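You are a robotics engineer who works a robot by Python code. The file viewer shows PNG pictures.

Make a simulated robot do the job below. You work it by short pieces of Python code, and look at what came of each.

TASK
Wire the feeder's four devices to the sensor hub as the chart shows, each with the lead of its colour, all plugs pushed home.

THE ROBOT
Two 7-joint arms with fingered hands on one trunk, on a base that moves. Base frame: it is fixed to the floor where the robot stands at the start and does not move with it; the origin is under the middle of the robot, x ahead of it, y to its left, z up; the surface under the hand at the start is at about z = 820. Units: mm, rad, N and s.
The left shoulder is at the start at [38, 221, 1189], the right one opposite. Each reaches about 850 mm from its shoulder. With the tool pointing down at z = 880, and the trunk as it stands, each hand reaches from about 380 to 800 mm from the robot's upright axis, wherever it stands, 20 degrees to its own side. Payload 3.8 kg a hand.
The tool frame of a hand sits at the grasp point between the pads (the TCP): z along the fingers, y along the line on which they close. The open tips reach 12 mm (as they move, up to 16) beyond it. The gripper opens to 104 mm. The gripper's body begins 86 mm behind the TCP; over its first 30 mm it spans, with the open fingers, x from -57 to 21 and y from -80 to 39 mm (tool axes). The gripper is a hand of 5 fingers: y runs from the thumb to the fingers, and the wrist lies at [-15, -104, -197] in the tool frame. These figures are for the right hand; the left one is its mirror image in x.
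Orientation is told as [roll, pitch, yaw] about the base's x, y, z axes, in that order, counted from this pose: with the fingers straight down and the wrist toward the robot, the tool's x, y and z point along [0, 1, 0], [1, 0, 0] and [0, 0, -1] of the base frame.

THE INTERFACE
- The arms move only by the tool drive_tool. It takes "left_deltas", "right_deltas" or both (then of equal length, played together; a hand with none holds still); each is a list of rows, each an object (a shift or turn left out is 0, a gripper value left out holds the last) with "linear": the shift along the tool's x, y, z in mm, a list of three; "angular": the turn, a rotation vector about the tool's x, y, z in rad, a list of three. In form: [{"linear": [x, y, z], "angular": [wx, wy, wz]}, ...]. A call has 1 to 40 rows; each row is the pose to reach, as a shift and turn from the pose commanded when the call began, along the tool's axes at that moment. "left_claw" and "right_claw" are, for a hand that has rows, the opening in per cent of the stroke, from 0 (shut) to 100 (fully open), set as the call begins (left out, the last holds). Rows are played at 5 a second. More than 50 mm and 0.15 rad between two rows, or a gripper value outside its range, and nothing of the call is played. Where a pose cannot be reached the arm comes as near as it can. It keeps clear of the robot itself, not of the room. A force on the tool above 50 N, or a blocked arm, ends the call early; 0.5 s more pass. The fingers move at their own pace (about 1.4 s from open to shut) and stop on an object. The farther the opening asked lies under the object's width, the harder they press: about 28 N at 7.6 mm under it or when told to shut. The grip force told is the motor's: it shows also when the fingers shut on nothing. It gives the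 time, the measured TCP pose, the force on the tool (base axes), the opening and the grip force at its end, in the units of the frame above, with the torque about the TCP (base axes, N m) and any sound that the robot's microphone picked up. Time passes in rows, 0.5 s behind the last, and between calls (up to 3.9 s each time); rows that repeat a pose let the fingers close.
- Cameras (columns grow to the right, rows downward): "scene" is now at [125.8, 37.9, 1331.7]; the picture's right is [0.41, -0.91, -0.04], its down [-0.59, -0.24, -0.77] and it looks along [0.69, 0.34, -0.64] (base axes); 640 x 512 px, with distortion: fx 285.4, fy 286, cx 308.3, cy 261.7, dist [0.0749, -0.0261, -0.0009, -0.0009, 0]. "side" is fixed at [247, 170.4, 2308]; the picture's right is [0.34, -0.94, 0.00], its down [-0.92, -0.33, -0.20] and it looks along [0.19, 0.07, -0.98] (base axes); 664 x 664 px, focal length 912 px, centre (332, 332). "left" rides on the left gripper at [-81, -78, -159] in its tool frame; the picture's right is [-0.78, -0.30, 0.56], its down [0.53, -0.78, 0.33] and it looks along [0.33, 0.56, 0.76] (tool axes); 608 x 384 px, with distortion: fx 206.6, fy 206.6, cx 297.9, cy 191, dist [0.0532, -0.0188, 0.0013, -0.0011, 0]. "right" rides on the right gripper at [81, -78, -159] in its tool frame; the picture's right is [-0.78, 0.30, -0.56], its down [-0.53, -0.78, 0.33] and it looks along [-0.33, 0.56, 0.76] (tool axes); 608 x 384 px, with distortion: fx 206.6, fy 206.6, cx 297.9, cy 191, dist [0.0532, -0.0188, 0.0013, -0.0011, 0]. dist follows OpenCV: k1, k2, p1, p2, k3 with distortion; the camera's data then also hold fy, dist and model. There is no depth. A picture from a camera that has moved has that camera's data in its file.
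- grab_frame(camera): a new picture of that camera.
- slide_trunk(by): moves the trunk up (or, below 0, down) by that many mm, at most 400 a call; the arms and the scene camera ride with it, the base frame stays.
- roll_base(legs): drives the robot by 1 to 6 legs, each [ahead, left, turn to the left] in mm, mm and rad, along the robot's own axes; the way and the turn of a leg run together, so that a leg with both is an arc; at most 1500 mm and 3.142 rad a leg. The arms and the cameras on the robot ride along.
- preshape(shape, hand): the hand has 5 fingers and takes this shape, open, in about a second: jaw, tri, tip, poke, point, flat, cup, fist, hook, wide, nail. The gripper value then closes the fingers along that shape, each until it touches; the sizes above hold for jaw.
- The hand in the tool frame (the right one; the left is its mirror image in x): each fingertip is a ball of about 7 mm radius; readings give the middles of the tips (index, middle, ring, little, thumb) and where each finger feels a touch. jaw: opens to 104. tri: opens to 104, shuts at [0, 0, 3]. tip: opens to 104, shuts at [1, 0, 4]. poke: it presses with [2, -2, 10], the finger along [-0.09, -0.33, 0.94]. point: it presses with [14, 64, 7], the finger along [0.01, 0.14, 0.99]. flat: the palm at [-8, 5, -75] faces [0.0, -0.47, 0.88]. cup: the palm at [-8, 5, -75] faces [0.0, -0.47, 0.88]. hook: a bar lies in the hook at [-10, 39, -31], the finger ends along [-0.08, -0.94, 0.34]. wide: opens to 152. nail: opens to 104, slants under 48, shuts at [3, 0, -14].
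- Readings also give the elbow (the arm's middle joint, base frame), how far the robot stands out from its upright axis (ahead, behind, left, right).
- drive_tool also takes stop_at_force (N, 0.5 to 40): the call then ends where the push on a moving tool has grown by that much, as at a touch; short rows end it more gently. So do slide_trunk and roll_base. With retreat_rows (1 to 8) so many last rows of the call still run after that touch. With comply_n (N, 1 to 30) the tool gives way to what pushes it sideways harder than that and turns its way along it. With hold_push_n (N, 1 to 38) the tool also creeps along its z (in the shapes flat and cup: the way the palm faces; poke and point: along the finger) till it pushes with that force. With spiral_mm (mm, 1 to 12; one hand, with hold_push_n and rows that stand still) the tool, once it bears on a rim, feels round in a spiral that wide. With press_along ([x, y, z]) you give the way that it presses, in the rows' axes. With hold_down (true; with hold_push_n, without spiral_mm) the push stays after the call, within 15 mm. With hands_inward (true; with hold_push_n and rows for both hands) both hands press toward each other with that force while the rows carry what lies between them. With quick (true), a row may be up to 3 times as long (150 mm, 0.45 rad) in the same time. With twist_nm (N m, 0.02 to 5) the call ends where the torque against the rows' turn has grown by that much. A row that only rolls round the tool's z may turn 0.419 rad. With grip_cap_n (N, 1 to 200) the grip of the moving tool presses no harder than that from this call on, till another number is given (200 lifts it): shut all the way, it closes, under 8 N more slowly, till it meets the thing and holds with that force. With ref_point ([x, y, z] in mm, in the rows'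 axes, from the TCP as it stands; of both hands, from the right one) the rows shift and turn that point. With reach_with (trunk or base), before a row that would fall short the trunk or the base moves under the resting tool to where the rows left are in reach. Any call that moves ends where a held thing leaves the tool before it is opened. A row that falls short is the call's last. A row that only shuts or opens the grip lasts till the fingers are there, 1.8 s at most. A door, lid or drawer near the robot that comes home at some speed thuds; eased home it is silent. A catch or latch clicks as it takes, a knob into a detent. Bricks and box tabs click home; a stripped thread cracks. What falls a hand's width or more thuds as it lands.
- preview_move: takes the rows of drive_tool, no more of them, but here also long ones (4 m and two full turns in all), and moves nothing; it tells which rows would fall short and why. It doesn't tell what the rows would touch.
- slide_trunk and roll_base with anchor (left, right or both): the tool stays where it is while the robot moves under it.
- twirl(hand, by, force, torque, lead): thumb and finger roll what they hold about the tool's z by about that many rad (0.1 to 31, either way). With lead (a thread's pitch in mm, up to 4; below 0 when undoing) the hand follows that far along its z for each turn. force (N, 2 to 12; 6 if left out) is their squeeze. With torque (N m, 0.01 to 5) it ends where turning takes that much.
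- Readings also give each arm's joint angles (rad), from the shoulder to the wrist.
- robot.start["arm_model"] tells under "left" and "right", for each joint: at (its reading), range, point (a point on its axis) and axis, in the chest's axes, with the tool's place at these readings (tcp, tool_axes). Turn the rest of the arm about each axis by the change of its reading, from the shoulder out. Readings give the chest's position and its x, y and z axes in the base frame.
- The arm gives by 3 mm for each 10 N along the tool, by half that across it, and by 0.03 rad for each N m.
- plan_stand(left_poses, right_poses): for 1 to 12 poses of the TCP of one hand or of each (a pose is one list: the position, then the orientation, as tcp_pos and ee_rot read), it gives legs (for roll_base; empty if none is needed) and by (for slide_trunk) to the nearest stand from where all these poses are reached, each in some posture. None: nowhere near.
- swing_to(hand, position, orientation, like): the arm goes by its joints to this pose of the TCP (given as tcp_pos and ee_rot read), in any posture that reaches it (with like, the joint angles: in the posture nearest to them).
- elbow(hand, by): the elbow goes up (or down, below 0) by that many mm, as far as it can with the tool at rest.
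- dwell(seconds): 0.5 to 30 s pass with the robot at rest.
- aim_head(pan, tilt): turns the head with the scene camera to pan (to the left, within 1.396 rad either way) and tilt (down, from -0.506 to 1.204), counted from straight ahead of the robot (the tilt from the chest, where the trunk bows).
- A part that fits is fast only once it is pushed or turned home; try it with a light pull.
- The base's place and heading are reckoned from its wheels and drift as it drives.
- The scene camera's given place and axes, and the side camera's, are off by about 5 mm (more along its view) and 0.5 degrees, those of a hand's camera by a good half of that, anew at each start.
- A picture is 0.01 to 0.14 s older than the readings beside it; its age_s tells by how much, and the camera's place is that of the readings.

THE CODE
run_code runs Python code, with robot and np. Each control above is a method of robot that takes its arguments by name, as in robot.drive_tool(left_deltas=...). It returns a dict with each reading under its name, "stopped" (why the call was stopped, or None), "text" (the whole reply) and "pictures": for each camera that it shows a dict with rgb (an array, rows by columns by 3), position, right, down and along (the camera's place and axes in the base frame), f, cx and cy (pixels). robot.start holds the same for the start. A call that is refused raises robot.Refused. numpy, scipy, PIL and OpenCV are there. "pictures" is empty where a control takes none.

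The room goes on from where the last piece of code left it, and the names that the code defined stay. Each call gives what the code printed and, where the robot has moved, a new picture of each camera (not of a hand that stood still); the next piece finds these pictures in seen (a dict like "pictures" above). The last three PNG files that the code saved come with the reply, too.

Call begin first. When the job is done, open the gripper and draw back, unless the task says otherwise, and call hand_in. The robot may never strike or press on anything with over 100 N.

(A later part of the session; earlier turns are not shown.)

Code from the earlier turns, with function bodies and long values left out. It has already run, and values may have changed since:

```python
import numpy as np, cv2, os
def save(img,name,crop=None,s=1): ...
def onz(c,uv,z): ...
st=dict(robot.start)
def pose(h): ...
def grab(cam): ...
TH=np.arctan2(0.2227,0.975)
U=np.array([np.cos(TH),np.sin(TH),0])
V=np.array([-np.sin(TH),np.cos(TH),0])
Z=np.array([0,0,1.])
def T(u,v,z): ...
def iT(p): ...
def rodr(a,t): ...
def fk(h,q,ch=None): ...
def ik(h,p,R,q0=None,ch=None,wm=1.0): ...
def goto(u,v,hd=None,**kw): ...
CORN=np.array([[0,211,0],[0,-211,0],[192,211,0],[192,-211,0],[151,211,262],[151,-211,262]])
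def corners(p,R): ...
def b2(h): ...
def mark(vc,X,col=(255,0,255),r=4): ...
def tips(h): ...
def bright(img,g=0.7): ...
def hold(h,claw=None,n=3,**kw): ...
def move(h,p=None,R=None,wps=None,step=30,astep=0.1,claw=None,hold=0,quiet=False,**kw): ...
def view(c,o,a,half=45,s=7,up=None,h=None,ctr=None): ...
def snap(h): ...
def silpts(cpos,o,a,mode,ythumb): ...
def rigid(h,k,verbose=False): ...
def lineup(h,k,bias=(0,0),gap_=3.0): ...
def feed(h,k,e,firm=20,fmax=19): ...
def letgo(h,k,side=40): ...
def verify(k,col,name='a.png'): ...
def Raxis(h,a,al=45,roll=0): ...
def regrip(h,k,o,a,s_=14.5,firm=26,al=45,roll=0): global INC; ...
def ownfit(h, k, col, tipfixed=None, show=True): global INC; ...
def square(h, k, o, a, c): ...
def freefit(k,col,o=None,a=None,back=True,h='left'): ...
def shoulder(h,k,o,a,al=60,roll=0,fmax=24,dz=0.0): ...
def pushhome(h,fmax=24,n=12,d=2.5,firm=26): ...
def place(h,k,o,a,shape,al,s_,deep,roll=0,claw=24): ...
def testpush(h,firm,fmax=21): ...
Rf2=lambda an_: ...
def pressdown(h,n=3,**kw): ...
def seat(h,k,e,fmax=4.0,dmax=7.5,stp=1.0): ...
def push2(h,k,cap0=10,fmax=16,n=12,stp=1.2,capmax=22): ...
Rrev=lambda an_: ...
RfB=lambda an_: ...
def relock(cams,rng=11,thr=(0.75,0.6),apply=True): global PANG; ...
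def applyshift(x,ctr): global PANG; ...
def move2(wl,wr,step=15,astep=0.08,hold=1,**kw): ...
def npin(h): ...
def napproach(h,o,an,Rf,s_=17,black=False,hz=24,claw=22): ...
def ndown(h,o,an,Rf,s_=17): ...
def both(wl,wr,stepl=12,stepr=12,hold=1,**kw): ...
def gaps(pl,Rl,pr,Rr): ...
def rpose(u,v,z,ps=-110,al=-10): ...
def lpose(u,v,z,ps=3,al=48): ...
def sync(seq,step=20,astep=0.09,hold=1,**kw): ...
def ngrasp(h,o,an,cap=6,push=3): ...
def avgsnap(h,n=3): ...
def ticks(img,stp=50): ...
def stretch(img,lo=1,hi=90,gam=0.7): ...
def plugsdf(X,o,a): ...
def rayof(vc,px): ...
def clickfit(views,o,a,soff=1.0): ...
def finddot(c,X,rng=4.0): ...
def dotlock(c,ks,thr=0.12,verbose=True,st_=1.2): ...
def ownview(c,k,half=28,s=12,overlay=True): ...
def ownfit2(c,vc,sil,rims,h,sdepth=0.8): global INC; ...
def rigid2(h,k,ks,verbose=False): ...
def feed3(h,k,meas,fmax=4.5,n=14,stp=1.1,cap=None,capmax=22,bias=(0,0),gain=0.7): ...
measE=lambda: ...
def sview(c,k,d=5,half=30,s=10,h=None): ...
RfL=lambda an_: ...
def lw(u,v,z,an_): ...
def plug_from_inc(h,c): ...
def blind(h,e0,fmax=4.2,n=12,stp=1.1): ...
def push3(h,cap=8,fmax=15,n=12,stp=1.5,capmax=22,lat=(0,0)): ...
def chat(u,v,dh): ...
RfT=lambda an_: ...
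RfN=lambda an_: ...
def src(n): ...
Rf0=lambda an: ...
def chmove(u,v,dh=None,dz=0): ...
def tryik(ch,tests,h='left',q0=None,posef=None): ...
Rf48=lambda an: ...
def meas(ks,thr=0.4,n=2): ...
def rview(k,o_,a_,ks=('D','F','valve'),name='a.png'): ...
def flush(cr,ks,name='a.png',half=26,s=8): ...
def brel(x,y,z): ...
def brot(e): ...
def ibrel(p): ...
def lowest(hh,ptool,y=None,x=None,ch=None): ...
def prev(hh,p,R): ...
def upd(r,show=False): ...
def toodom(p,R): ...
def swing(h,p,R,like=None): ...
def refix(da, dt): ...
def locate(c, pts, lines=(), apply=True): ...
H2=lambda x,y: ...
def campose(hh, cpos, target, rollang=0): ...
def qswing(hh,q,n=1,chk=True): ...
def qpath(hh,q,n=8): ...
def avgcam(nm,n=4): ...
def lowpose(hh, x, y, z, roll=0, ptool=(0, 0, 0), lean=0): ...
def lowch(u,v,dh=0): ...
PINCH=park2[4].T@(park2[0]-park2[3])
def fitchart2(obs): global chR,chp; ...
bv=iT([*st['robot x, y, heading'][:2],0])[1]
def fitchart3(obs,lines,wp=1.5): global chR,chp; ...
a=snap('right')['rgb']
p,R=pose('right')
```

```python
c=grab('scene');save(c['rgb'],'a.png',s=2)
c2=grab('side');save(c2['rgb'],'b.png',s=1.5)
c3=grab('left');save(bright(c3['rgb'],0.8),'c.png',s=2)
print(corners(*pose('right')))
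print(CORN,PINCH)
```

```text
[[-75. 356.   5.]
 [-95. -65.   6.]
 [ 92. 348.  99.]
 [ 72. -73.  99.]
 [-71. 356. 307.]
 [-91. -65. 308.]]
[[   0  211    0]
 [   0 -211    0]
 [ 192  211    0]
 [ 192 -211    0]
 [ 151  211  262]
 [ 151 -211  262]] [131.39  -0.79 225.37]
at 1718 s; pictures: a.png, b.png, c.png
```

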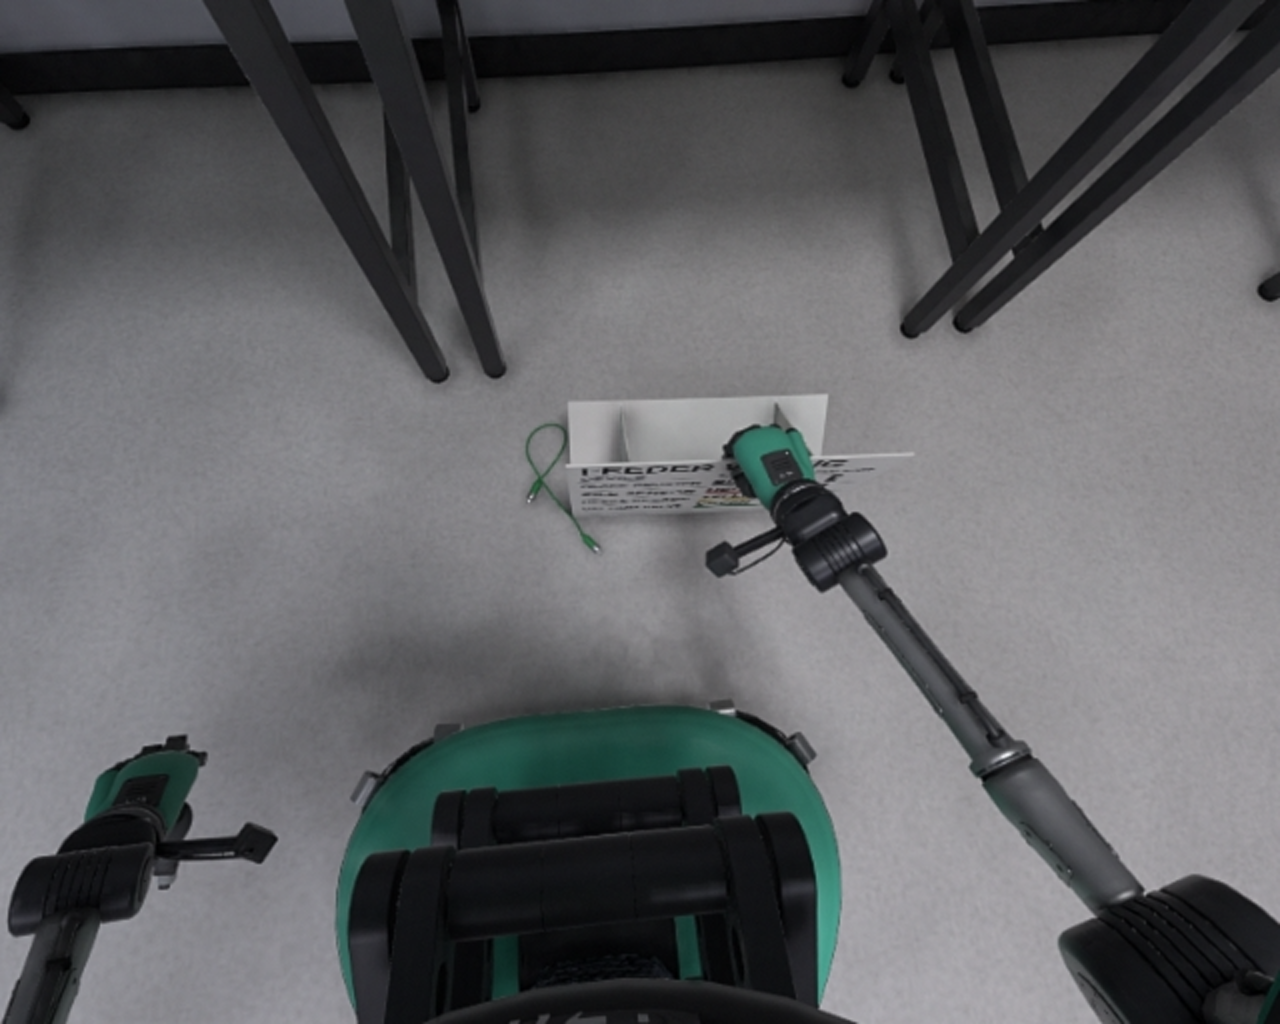

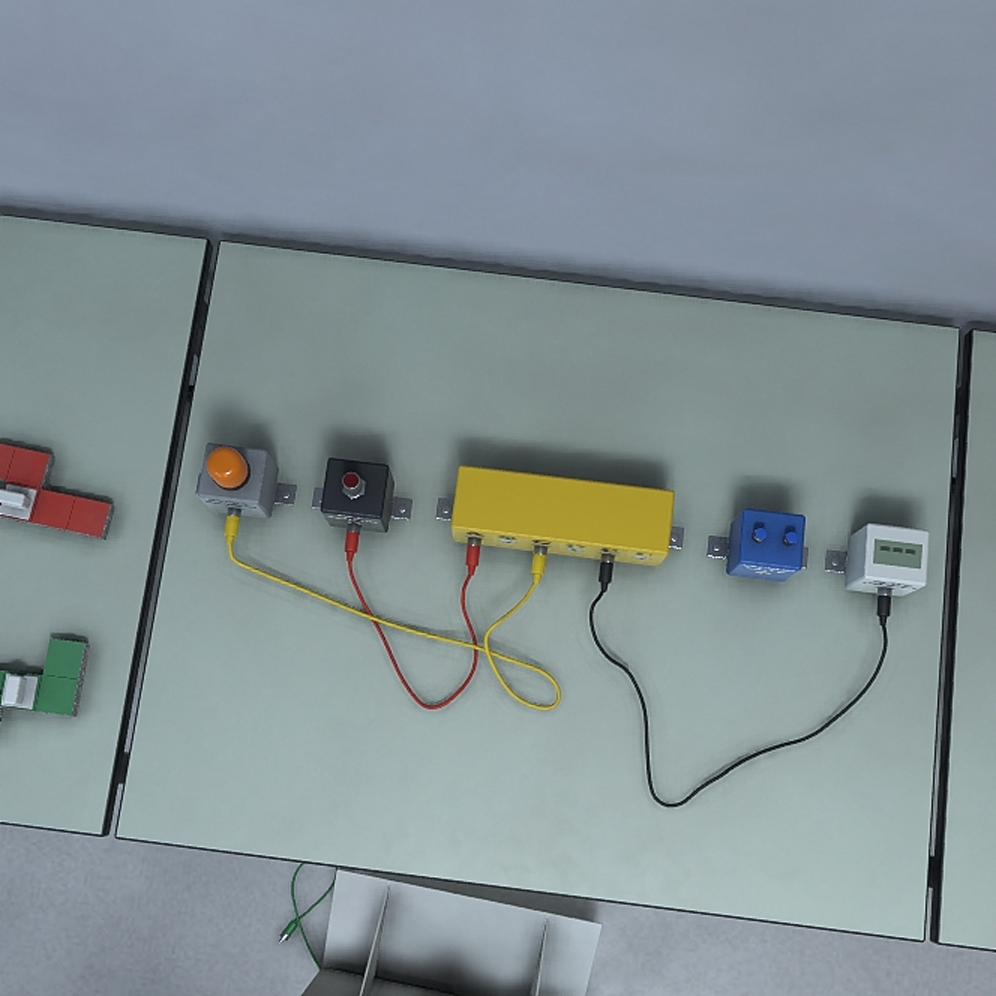

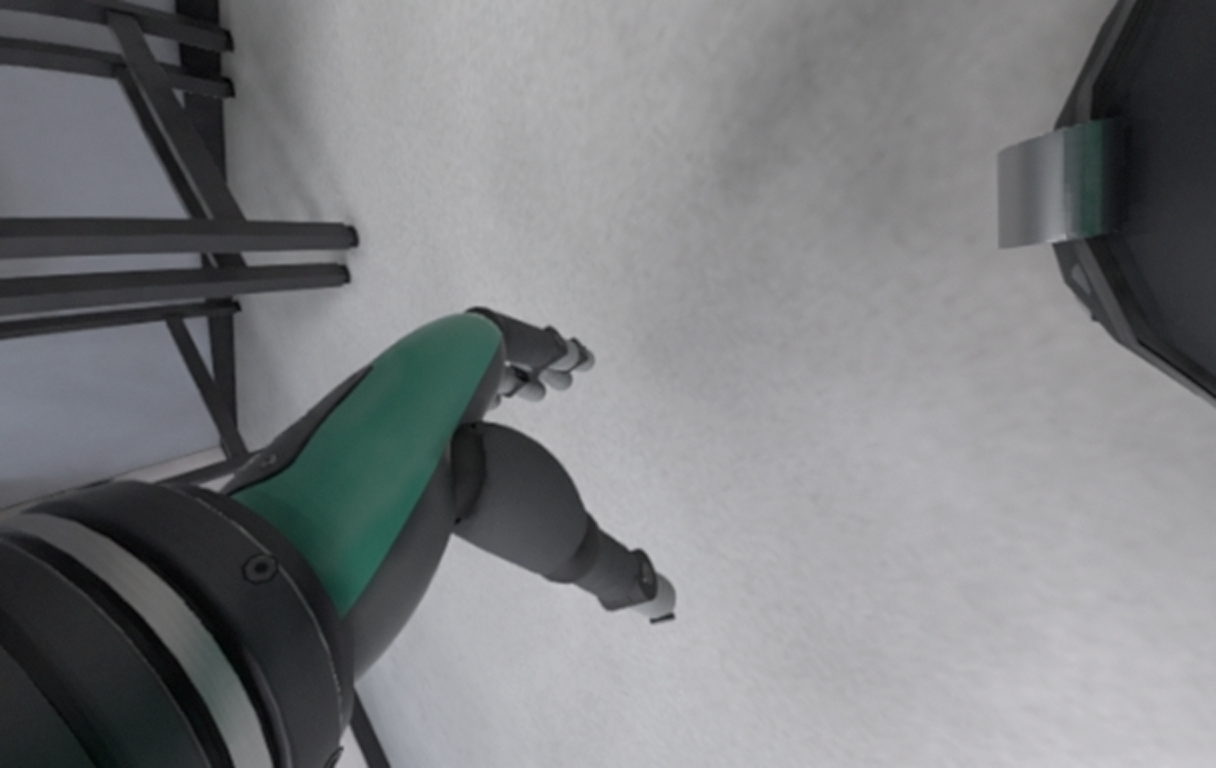

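```python
p,R=pose('right')
move('right',p+Z*25-V*15,R,step=6)
move('right',p+Z*160-V*50-U*20,rodr(V,np.radians(12))@R,step=12,astep=0.03)
print(corners(*pose('right')))
c=grab('scene')
for nm,px in (('p1',H2(599,550)),('b1',H2(582,532)),('p2',H2(528,502)),('b2',H2(542,480))): print(nm,iT(onz(c,px,7)).round())
save(c['rgb'],'a.png',s=2)
```

```text
R t1720 p [-81.7 128.  288. ] F [ 0.5 -0.5 -2.1] open 0.0 g 28.0 elb [-505.   21.  611.] q [ 0.19  0.45 -0.29  1.64 -0.05 -0.34  0.4 ]
R t1723 p [-96.6  95.5 424.5] F [-0.3 -0.1 -2.7] open 0.0 g 27.9 elb [-491.  -77.  684.] q [ 0.13  0.87 -0.19  2.14  0.37 -0.84  0.47]
[[-145.  307.  170.]
 [-166. -114.  176.]
 [  38.  299.  228.]
 [  17. -123.  234.]
 [ -79.  308.  465.]
 [-100. -113.  471.]]
p1 [-119.  311.    7.]
b1 [-85. 336.   7.]
p2 [-24. 421.   7.]
b2 [ 13. 394.   7.]
at 1724 s; pictures: scene, right, side, a.png
```

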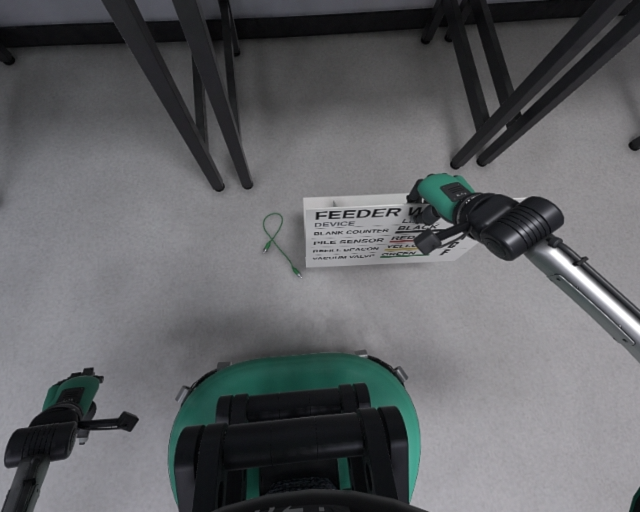

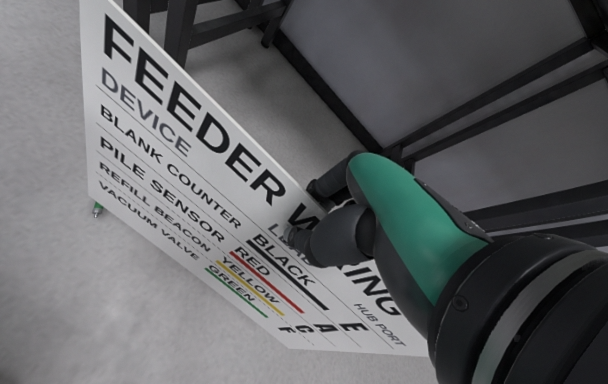

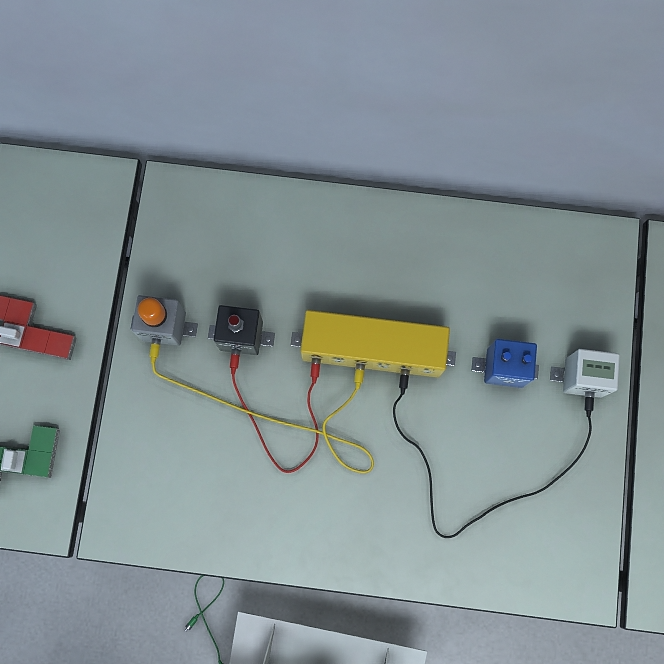

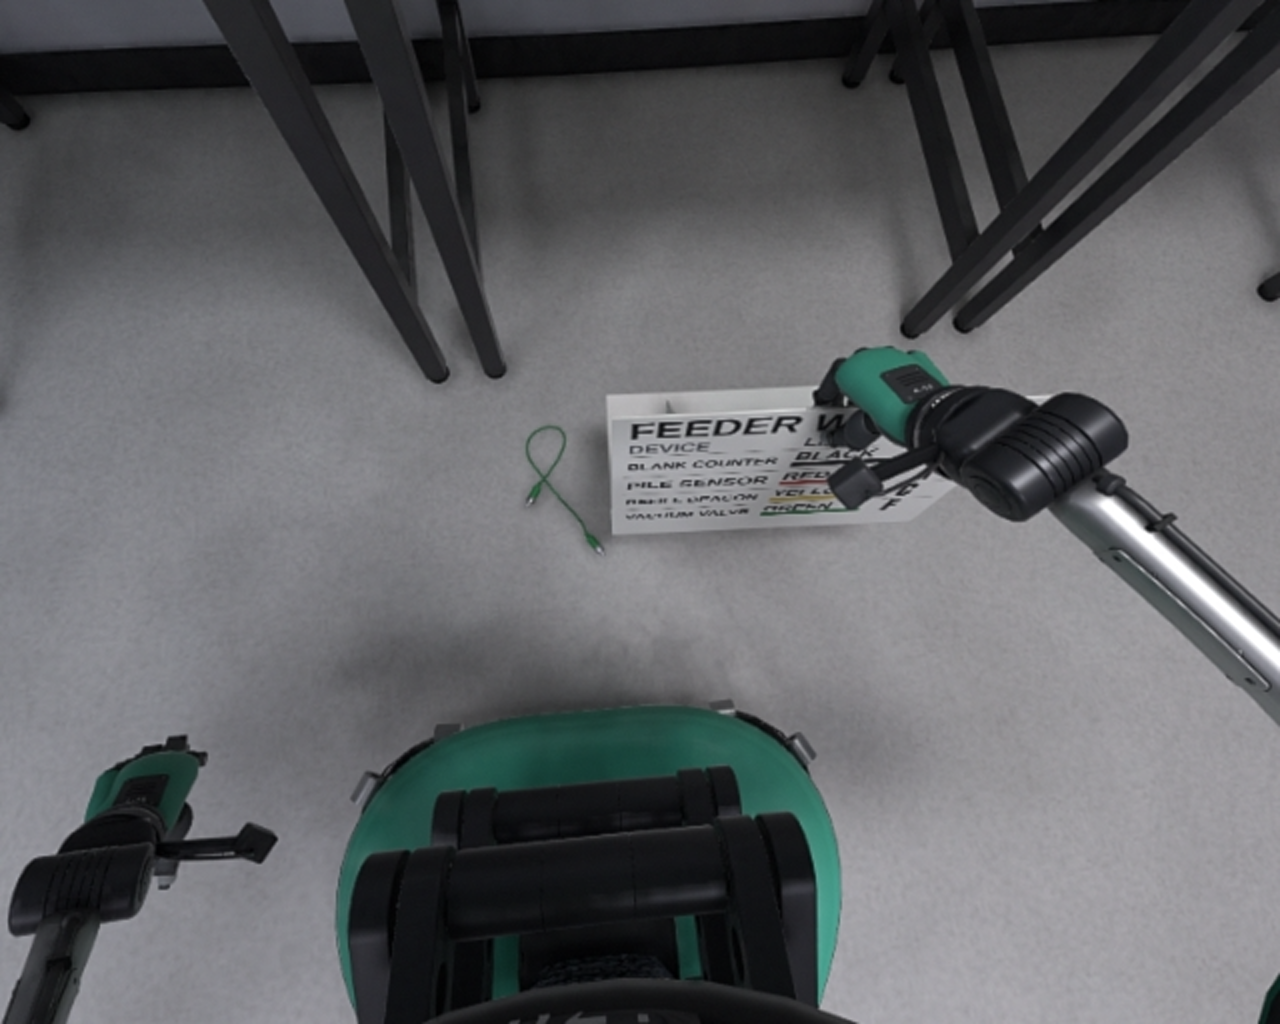

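```python
h='left'
upd(robot.preshape(shape='cup',hand='left'));print(st['left_opening'],st['left_fingertips'])
for cl in (80,65,50):
    hold('left',claw=cl,n=4);print(cl,st['left_opening'],st['left_fingertips'])
hold('left',claw=65,n=4)
pt=np.array([-3,90,-12.])
for roll in (0,0.65,1.2,1.57,-0.65):
    for x,y in ((150,340),(200,335),(250,320),(300,290)):
        p,R=lowpose('left',x,y,5,roll,pt)
        try: t=prev('left',p,R)
        except Exception as e: t=str(e)
        print(roll,x,y,t.replace('\n',' | ')[:230])
```

```text
59.1 [[-19.1, 94.9, -21.6], [8.9, 108.9, -21.8], [37.1, 98.8, -25.1], [62.1, 71.7, -33.0], [-56.8, 36.3, -31.8]]
80 46.8 [[-18.9, 93.0, -21.5], [8.8, 104.1, -16.5], [37.2, 95.3, -20.8], [62.7, 72.5, -34.5], [-54.4, 41.0, -34.7]]
65 38.5 [[-18.1, 89.5, -18.2], [9.3, 98.7, -11.7], [37.3, 89.8, -16.9], [62.5, 68.3, -30.2], [-53.7, 39.7, -35.2]]
50 29.6 [[-16.7, 83.7, -13.2], [8.7, 93.7, -7.5], [35.7, 85.3, -12.0], [61.6, 65.1, -27.1], [-53.0, 40.9, -35.1]]
0 150 340 every row is in reach | left fingertips at the last pose, as now bent (base frame): [[-576.0, 543.0, 6.0], [-578.0, 572.0, 1.0], [-585.0, 597.0, 16.0], [-594.0, 614.0, 45.0], [-586.0, 496.0, 45.0]]
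0 200 335 every row is in reach | left fingertips at the last pose, as now bent (base frame): [[-527.0, 552.0, 6.0], [-529.0, 581.0, 1.0], [-536.0, 605.0, 16.0], [-547.0, 623.0, 45.0], [-539.0, 505.0, 44.0]]
0 250 320 every row is in reach | left fingertips at the last pose, as now bent (base frame): [[-474.0, 551.0, 6.0], [-476.0, 579.0, 1.0], [-484.0, 604.0, 16.0], [-496.0, 622.0, 44.0], [-490.0, 504.0, 44.0]]
0 300 290 every row is in reach | left fingertips at the last pose, as now bent (base frame): [[-419.0, 535.0, 7.0], [-420.0, 564.0, 2.0], [-428.0, 589.0, 15.0], [-442.0, 607.0, 42.0], [-437.0, 489.0, 44.0]]
0.65 150 340 every row is in reach | left fingertips at the last pose, as now bent (base frame): [[-568.0, 550.0, 6.0], [-587.0, 571.0, 1.0], [-608.0, 586.0, 15.0], [-629.0, 594.0, 44.0], [-552.0, 504.0, 45.0]]
0.65 200 335 every row is in reach | left fingertips at the last pose, as now bent (base frame): [[-519.0, 558.0, 7.0], [-537.0, 580.0, 1.0], [-559.0, 595.0, 14.0], [-581.0, 602.0, 42.0], [-504.0, 512.0, 46.0]]
0.65 250 320 every row is in reach | left fingertips at the last pose, as now bent (base frame): [[-467.0, 557.0, 8.0], [-485.0, 579.0, 1.0], [-508.0, 594.0, 12.0], [-531.0, 601.0, 39.0], [-455.0, 511.0, 47.0]]
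0.65 300 290 every row is in reach | left fingertips at the last pose, as now bent (base frame): [[-411.0, 542.0, 9.0], [-429.0, 563.0, 0.0], [-452.0, 579.0, 10.0], [-477.0, 586.0, 35.0], [-401.0, 496.0, 50.0]]
1.2 150 340 every row is in reach | left fingertips at the last pose, as now bent (base frame): [[-566.0, 558.0, 7.0], [-593.0, 567.0, 1.0], [-620.0, 568.0, 13.0], [-643.0, 563.0, 40.0], [-530.0, 526.0, 47.0]]
1.2 200 335 every row is in reach | left fingertips at the last pose, as now bent (base frame): [[-517.0, 566.0, 8.0], [-544.0, 575.0, 0.0], [-571.0, 577.0, 11.0], [-595.0, 571.0, 37.0], [-483.0, 534.0, 49.0]]
1.2 250 320 every row is in reach | left fingertips at the last pose, as now bent (base frame): [[-465.0, 565.0, 9.0], [-491.0, 574.0, 0.0], [-519.0, 576.0, 9.0], [-545.0, 570.0, 33.0], [-434.0, 533.0, 52.0]]
1.2 300 290 every row is in reach | left fingertips at the last pose, as now bent (base frame): [[-409.0, 550.0, 10.0], [-434.0, 559.0, -1.0], [-463.0, 560.0, 6.0], [-490.0, 555.0, 29.0], [-381.0, 518.0, 56.0]]
1.57 150 340 every row is in reach | left fingertips at the last pose, as now bent (base frame): [[-567.0, 563.0, 8.0], [-595.0, 562.0, 0.0], [-621.0, 553.0, 11.0], [-642.0, 540.0, 37.0], [-524.0, 546.0, 49.0]]
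1.57 200 335 every row is in reach | left fingertips at the last pose, as now bent (base frame): [[-518.0, 572.0, 9.0], [-546.0, 571.0, 0.0], [-572.0, 562.0, 9.0], [-594.0, 548.0, 34.0], [-477.0, 554.0, 52.0]]
1.57 250 320 every row is in reach | left fingertips at the last pose, as now bent (base frame): [[-466.0, 571.0, 10.0], [-493.0, 570.0, -1.0], [-520.0, 561.0, 7.0], [-544.0, 547.0, 30.0], [-428.0, 552.0, 55.0]]
1.57 300 290 every row is in reach | left fingertips at the last pose, as now bent (base frame): [[-410.0, 555.0, 11.0], [-437.0, 554.0, -2.0], [-464.0, 546.0, 4.0], [-489.0, 532.0, 26.0], [-375.0, 538.0, 59.0]]
-0.65 150 340 every row is in reach | left fingertips at the last pose, as now bent (base frame): [[-586.0, 543.0, 6.0], [-571.0, 567.0, 0.0], [-561.0, 591.0, 14.0], [-555.0, 611.0, 43.0], [-618.0, 511.0, 48.0]]
-0.65 200 335 every row is in reach | left fingertips at the last pose, as now bent (base frame): [[-536.0, 551.0, 6.0], [-521.0, 576.0, 1.0], [-511.0, 599.0, 15.0], [-507.0, 619.0, 45.0], [-572.0, 519.0, 46.0]]
-0.65 250 320 every row is in reach | left fingertips at the last pose, as now bent (base frame): [[-484.0, 550.0, 6.0], [-469.0, 574.0, 1.0], [-460.0, 598.0, 17.0], [-457.0, 617.0, 46.0], [-522.0, 519.0, 44.0]]
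-0.65 300 290 every row is in reach | left fingertips at the last pose, as now bent (base frame): [[-428.0, 535.0, 6.0], [-412.0, 559.0, 2.0], [-404.0, 583.0, 17.0], [-403.0, 602.0, 47.0], [-469.0, 504.0, 42.0]]
at 1732 s; pictures: scene, left, side
```

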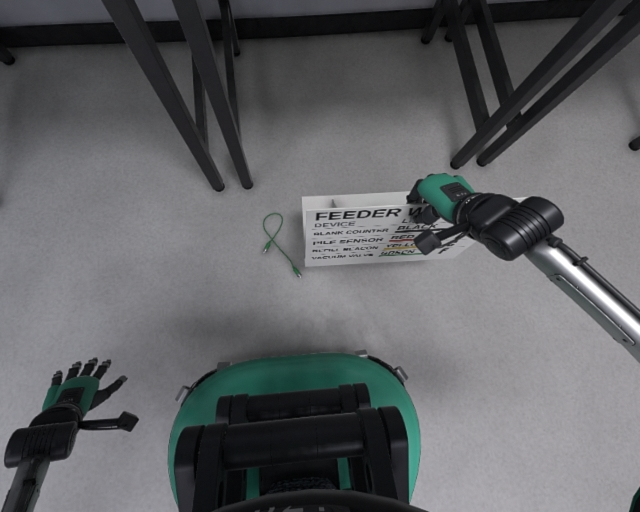

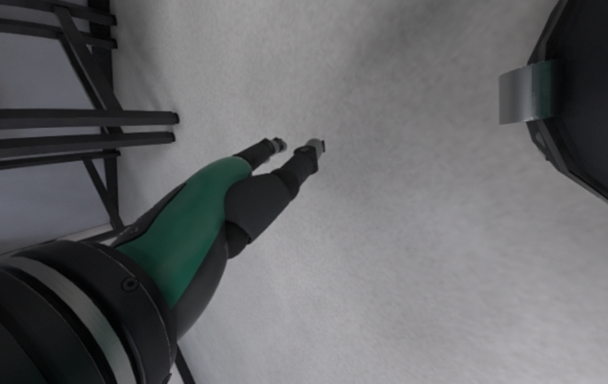

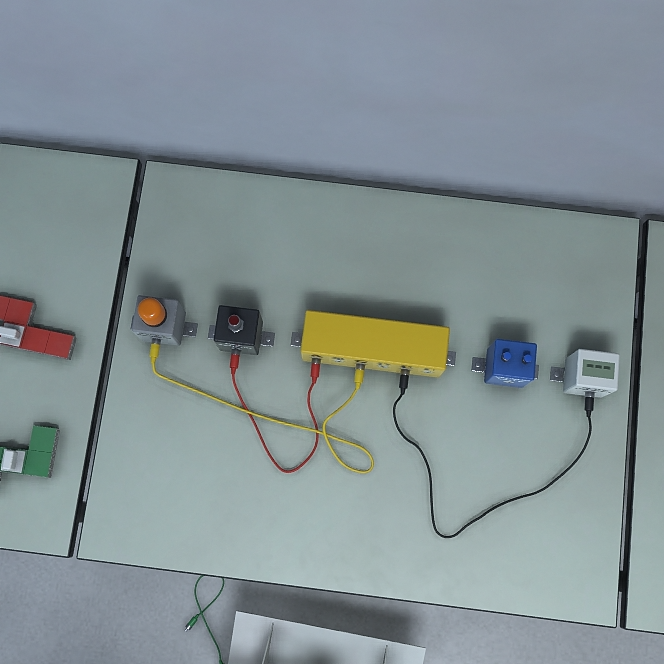

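```python
x,y,h0=st['robot x, y, heading']
r=upd(robot.roll_base(legs=[[0,0,float(TH-np.radians(30)-h0)]]));print(r['stopped'])
goto(-450,135,hd=st['robot x, y, heading'][2])
upd(robot.aim_head(pan=0.6,tilt=0.9))
c=grab('scene');save(c['rgb'],'a.png',s=2)
print(ibrel(T(-100,325,0)).round(),corners(*pose('right')))
```

```text
None
  > right_touch: [[6.6, 2.8, 2.7], [-9.2, -1.0, 3.1], [-26.1, -4.2, -1.0], [-40.3, -4.4, -13.7], [-1.0, -2.1, 2.7]]
  > stops so far: 1
base [-449.5   135.06    0.  ] -0.311122920661678
[204. 342.   0.] [[ -97. -128.  171.]
 [-320. -486.  176.]
 [  59. -224.  228.]
 [-164. -582.  233.]
 [ -39. -160.  466.]
 [-262. -518.  471.]]
at 1738 s; pictures: scene, right, left, side, a.png
```

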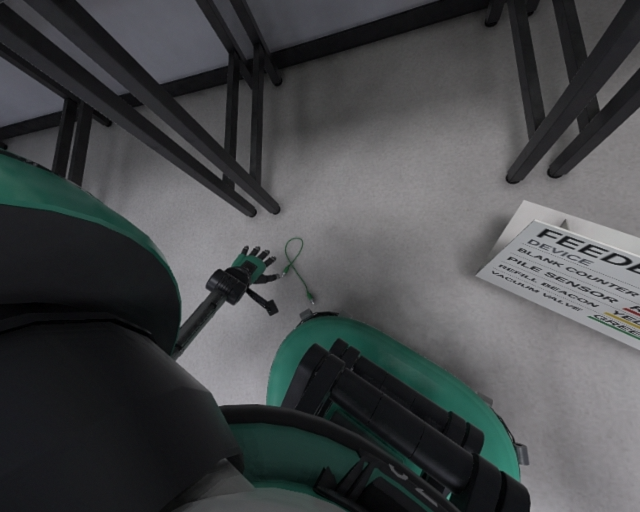

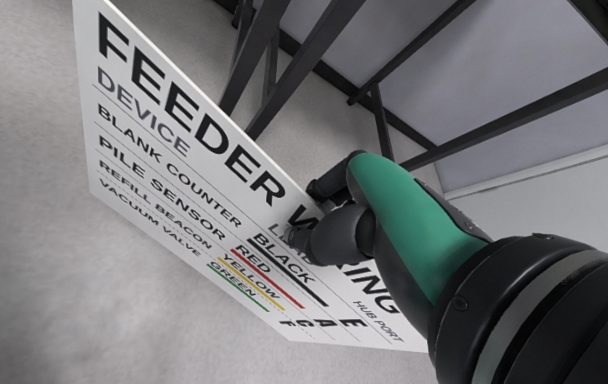

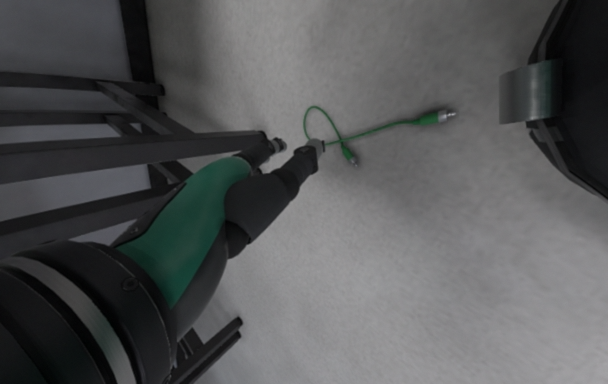

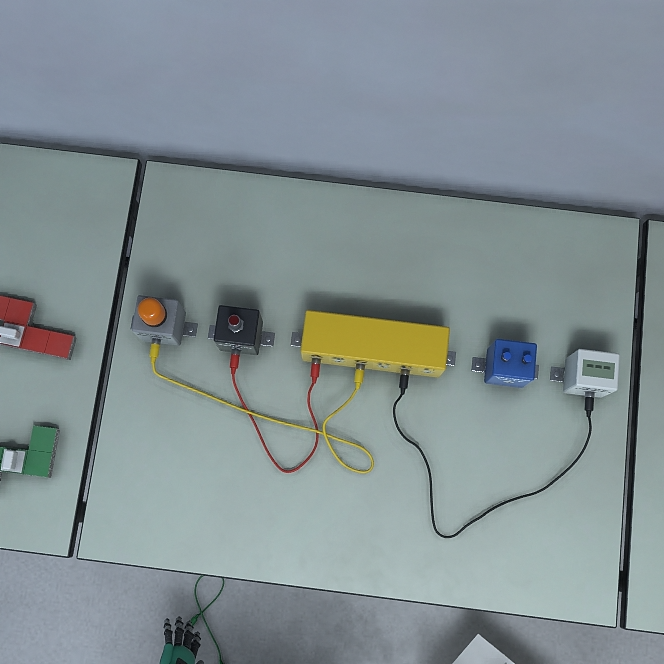

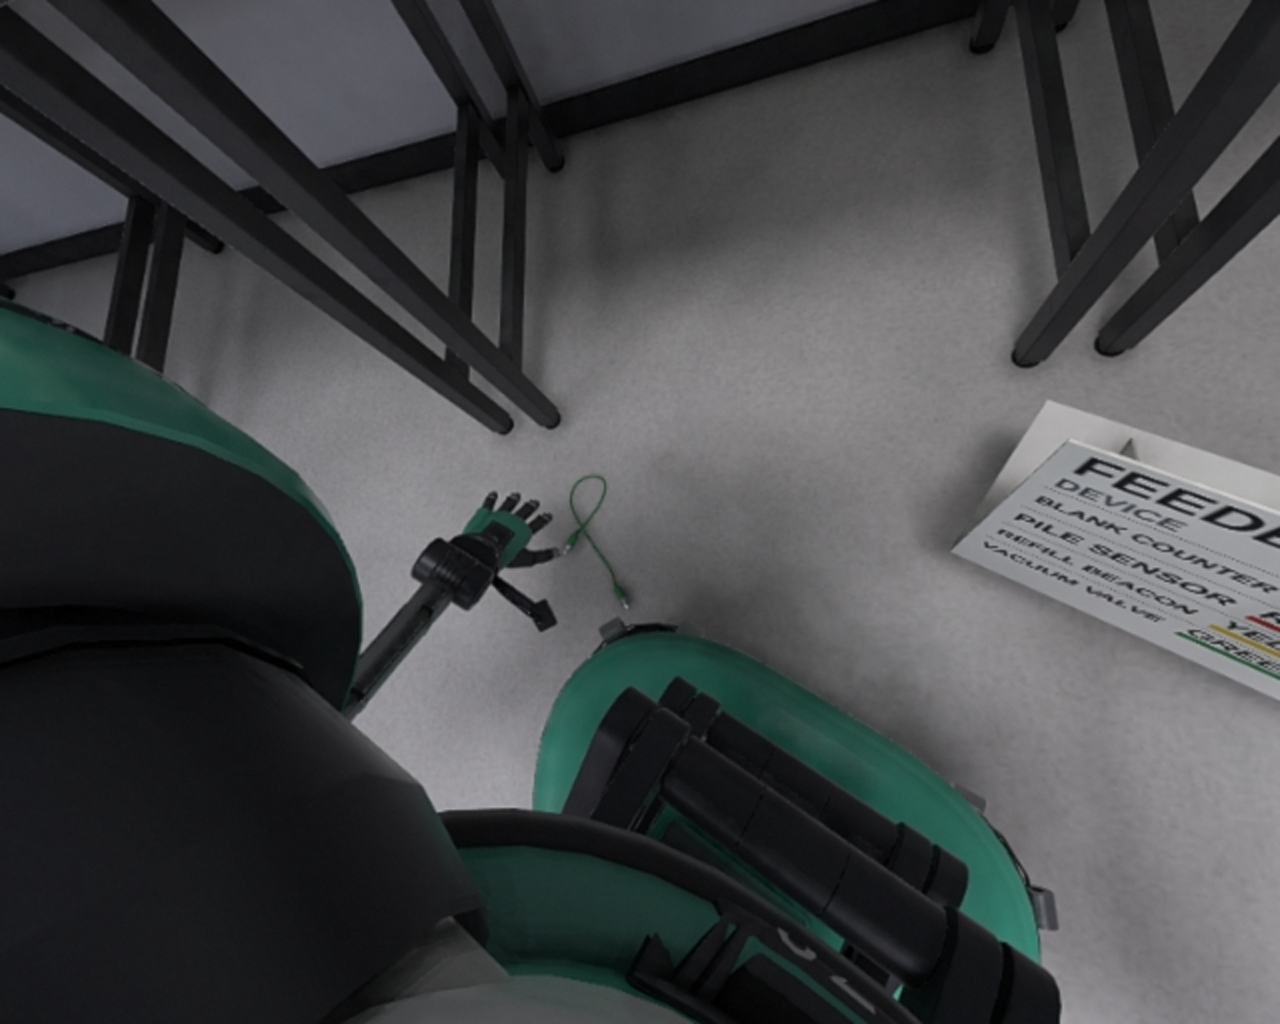

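```python
c=avgsnap('left',2)
o1=onz(c,(445,115.5),7);b1=onz(c,(415,122),6)
print(iT(o1).round(),iT(b1).round(),ibrel(o1).round(),ibrel(b1).round())
a1=o1-b1;a1[2]=0;a1/=np.linalg.norm(a1)
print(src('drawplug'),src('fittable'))
roll=np.arctan2(-a1[1],-a1[0])-st['robot x, y, heading'][2];print('roll',roll)
vc=view(c,o1,a1,half=50,s=7);save(vc['rgb'],'a.png')
```

```text
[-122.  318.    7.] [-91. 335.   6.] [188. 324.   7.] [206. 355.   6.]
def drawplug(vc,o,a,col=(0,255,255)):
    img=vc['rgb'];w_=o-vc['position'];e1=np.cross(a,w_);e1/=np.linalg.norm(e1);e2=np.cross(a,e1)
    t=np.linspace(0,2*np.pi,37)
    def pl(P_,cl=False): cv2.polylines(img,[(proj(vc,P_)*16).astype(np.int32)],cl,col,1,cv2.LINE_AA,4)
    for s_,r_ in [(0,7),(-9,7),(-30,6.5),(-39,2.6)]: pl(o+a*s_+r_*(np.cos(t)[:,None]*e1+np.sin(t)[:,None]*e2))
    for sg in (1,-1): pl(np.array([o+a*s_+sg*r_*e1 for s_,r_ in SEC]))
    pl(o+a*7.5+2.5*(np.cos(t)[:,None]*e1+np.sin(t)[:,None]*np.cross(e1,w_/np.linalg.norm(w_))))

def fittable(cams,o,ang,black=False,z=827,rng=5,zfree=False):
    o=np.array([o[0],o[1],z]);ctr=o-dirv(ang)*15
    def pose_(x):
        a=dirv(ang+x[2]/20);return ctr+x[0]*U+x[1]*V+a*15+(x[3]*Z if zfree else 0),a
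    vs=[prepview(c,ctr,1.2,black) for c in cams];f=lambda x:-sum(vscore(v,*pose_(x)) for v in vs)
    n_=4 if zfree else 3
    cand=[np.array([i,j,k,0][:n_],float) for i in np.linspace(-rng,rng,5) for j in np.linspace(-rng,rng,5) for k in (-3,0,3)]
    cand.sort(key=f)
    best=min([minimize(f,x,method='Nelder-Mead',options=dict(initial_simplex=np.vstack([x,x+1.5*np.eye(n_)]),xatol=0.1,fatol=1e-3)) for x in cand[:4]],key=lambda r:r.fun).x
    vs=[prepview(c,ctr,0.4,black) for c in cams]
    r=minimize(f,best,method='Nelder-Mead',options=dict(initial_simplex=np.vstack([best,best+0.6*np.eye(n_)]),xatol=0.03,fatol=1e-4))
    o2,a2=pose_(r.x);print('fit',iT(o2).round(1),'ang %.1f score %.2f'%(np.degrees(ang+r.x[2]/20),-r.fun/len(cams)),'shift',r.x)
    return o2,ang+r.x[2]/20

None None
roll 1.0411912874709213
at 1738 s; pictures: a.png
```

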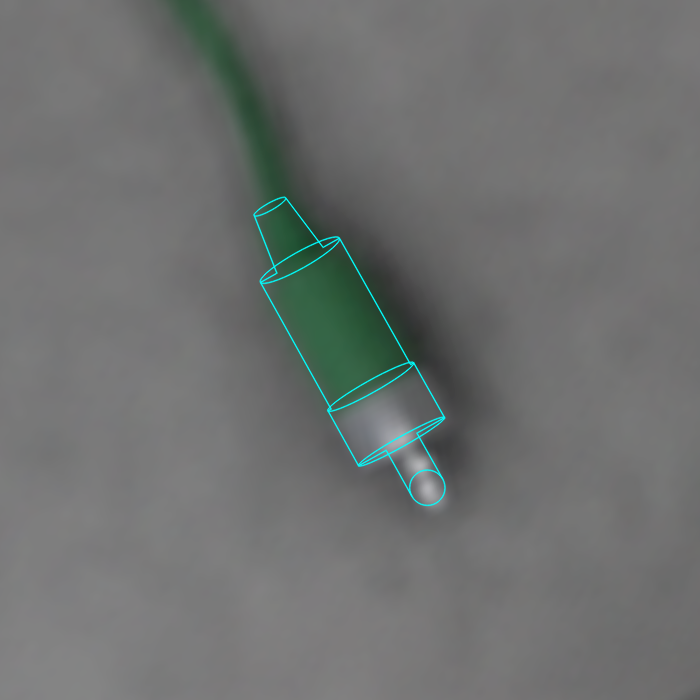

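```python
W_=np.array([15,-104,-197.])
def tp():
    t=np.array(st['left_fingertips']);return ' '.join(str(x.round().astype(int).tolist()) for x in t)+' reach '+str(np.linalg.norm(t-W_,axis=1).round())
for cl in (30,15,0):
    hold('left',claw=cl,n=5);print('cup',cl,tp())
for sh,cls in (('flat',(50,0)),('hook',(70,)),('point',(0,)),('wide',(80,60)),):
    upd(robot.preshape(shape=sh,hand='left'));hold('left',n=2);print(sh,100,tp())
    for cl in cls:
        hold('left',claw=cl,n=5);print(sh,cl,tp())
upd(robot.preshape(shape='cup',hand='left'));hold('left',n=2);print('cup',tp())
S=fk('left',st['left_joint angles'])[2];print(ibrel(S[1]),np.linalg.norm(S[3]-S[1]),np.linalg.norm(S[5]-S[3]))
```

```text
cup 30 [-16, 75, -7] [10, 84, -1] [36, 76, -6] [59, 57, -20] [-54, 40, -35] reach [263. 272. 263. 243. 228.]
cup 15 [-14, 66, -3] [9, 73, 4] [34, 65, 0] [57, 49, -18] [-54, 40, -35] reach [260. 268. 260. 239. 228.]
cup 0 [-8, 15, -4] [10, 15, 3] [28, 15, -2] [46, 10, -19] [-53, 42, -35] reach [228. 233. 229. 214. 228.]
flat 100 [-11, 97, -24] [10, 106, -20] [33, 97, -25] [56, 76, -36] [-41, 57, -47] reach [266. 275. 265. 245. 227.]
flat 50 [-11, 97, -24] [10, 106, -20] [33, 97, -25] [56, 76, -36] [-41, 57, -47] reach [266. 275. 265. 245. 227.]
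flat 0 [-11, 97, -24] [10, 106, -20] [33, 97, -25] [56, 76, -36] [-41, 57, -47] reach [266. 275. 265. 245. 227.]
hook 100 [-8, 33, -17] [10, 37, -10] [28, 31, -16] [46, 22, -30] [-50, 48, -41] reach [227. 235. 226. 211. 227.]
hook 70 [-7, 18, -26] [10, 20, -20] [27, 15, -25] [46, 10, -39] [-48, 48, -42] reach [211. 216. 209. 197. 226.]
point 100 [-14, 63, 1] [10, -7, -58] [25, -10, -62] [37, -10, -66] [-18, 31, -27] reach [260. 170. 165. 162. 220.]
point 0 [-14, 63, 1] [10, -7, -58] [25, -10, -62] [37, -10, -66] [-18, 31, -27] reach [260. 170. 165. 162. 220.]
wide 100 [-6, 84, -14] [10, 83, -14] [28, 83, -16] [44, 77, -37] [-2, -84, -15] reach [263. 262. 260. 243. 184.]
wide 80 [-6, 68, -3] [11, 68, -1] [28, 69, -5] [43, 65, -24] [0, -68, -4] reach [260. 261. 259. 243. 197.]
wide 60 [-6, 52, 4] [11, 53, 4] [28, 53, 0] [43, 53, -17] [0, -54, 3] reach [255. 255. 252. 240. 206.]
cup [-20, 98, -27] [9, 111, -24] [38, 101, -28] [64, 77, -39] [-54, 40, -35] reach [267. 276. 266. 245. 228.]
[152.62 222.01 870.69] 293.4787295103391 329.31134558274493
at 1765 s; pictures: scene, left, side
```

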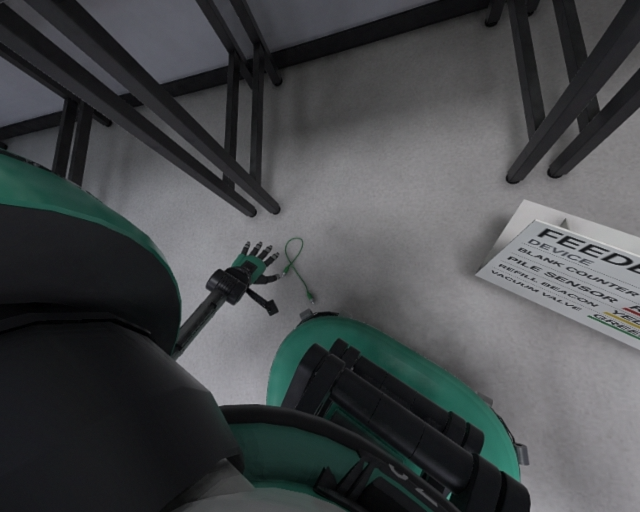

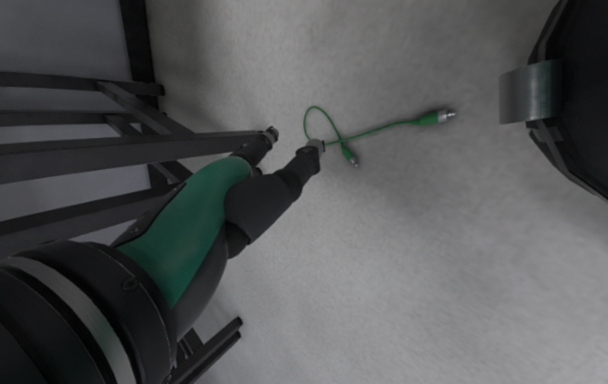

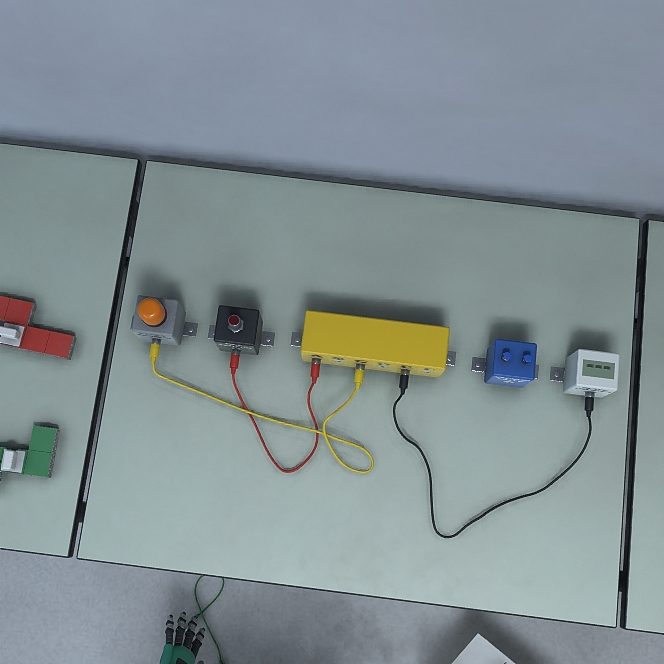

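```python
CUPT={100:([-20,98,-27],[9,111,-24]),80:([-18.9,93,-21.5],[8.8,104.1,-16.5]),65:([-18.1,89.5,-18.2],[9.3,98.7,-11.7]),50:([-16.7,83.7,-13.2],[8.7,93.7,-7.5]),30:([-16,75,-7],[10,84,-1]),15:([-14,66,-3],[9,73,4])}
def cupmid(cl):
    ks=sorted(CUPT);M=np.array([np.mean(CUPT[k_],0) for k_ in ks]);return np.array([np.interp(cl,ks,M[:,i]) for i in range(3)])
def Rscis(a,phi=38,psi=17):
    phi,psi=np.radians([phi,psi]);d=np.array([-np.sin(psi),np.cos(psi)*np.sin(phi),np.cos(psi)*np.cos(phi)])
    def fr(a,b):
        b=np.array(b,float);b=b-a*(a@b);b/=np.linalg.norm(b);return np.array([a,b,np.cross(a,b)]).T
    return fr(-Z,a)@fr(d,[1,-35,26]).T
RS=Rscis(a1)
for z in (55,8.5,3):
    X=o1-a1*20;X[2]=z;p=X-RS@cupmid(100)
    print(z,prev('left',p,RS).replace('\n',' | ')[:330])
    q,e1,e2,m=ik('left',p,RS,wm=0.1);print(q.round(2),e1,m)
X=o1-a1*20;X[2]=55
move('left',X-RS@cupmid(100),RS,step=15,astep=0.08,stop_at_force=8)
print(iT(tips('left')[0]),iT(tips('left')[1]),iT(tips('left')[4]))
c=avgsnap('left',2);vc=view(c,o1,a1,half=60,s=7,h='left');mark(vc,tips('left')[1],(255,255,0));save(vc['rgb'],'a.png')
```

```text
55 every row is in reach | left fingertips at the last pose, as now bent (base frame): [[-158.0, 278.0, 55.0], [-175.0, 303.0, 53.0], [-197.0, 317.0, 70.0], [-218.0, 320.0, 100.0], [-153.0, 216.0, 84.0]]
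[ 0.08  0.09 -0.    1.08 -0.06 -0.89  1.13] 0.0019140646874381663 0.48653407434659707
8.5 every row is in reach | left fingertips at the last pose, as now bent (base frame): [[-158.0, 278.0, 8.0], [-175.0, 303.0, 7.0], [-197.0, 317.0, 24.0], [-218.0, 320.0, 54.0], [-153.0, 216.0, 38.0]]
[ 0.32  0.02  0.15  0.62 -0.19 -0.66  1.08] 0.000226878764305659 0.4211531430569625
3 every row is in reach | left fingertips at the last pose, as now bent (base frame): [[-158.0, 278.0, 3.0], [-175.0, 303.0, 1.0], [-197.0, 317.0, 18.0], [-218.0, 320.0, 48.0], [-153.0, 216.0, 32.0]]
[ 0.37  0.04  0.09  0.52 -0.16 -0.62  1.12] 0.0006850053944042281 0.4445395898616296
L t1775 p [-187.2  272.9   98.7] F [ 0.5  0.4 -0.6] open 60.1 g 0.0 elb [-259.  344.  602.] q [ 0.1   0.21 -0.19  1.07  0.05 -0.9   1.27]
[-101.77  313.52   55.43] [-111.27  344.74   55.09] [-115.05  253.87   85.47]
at 1775 s; pictures: scene, left, side, a.png
```

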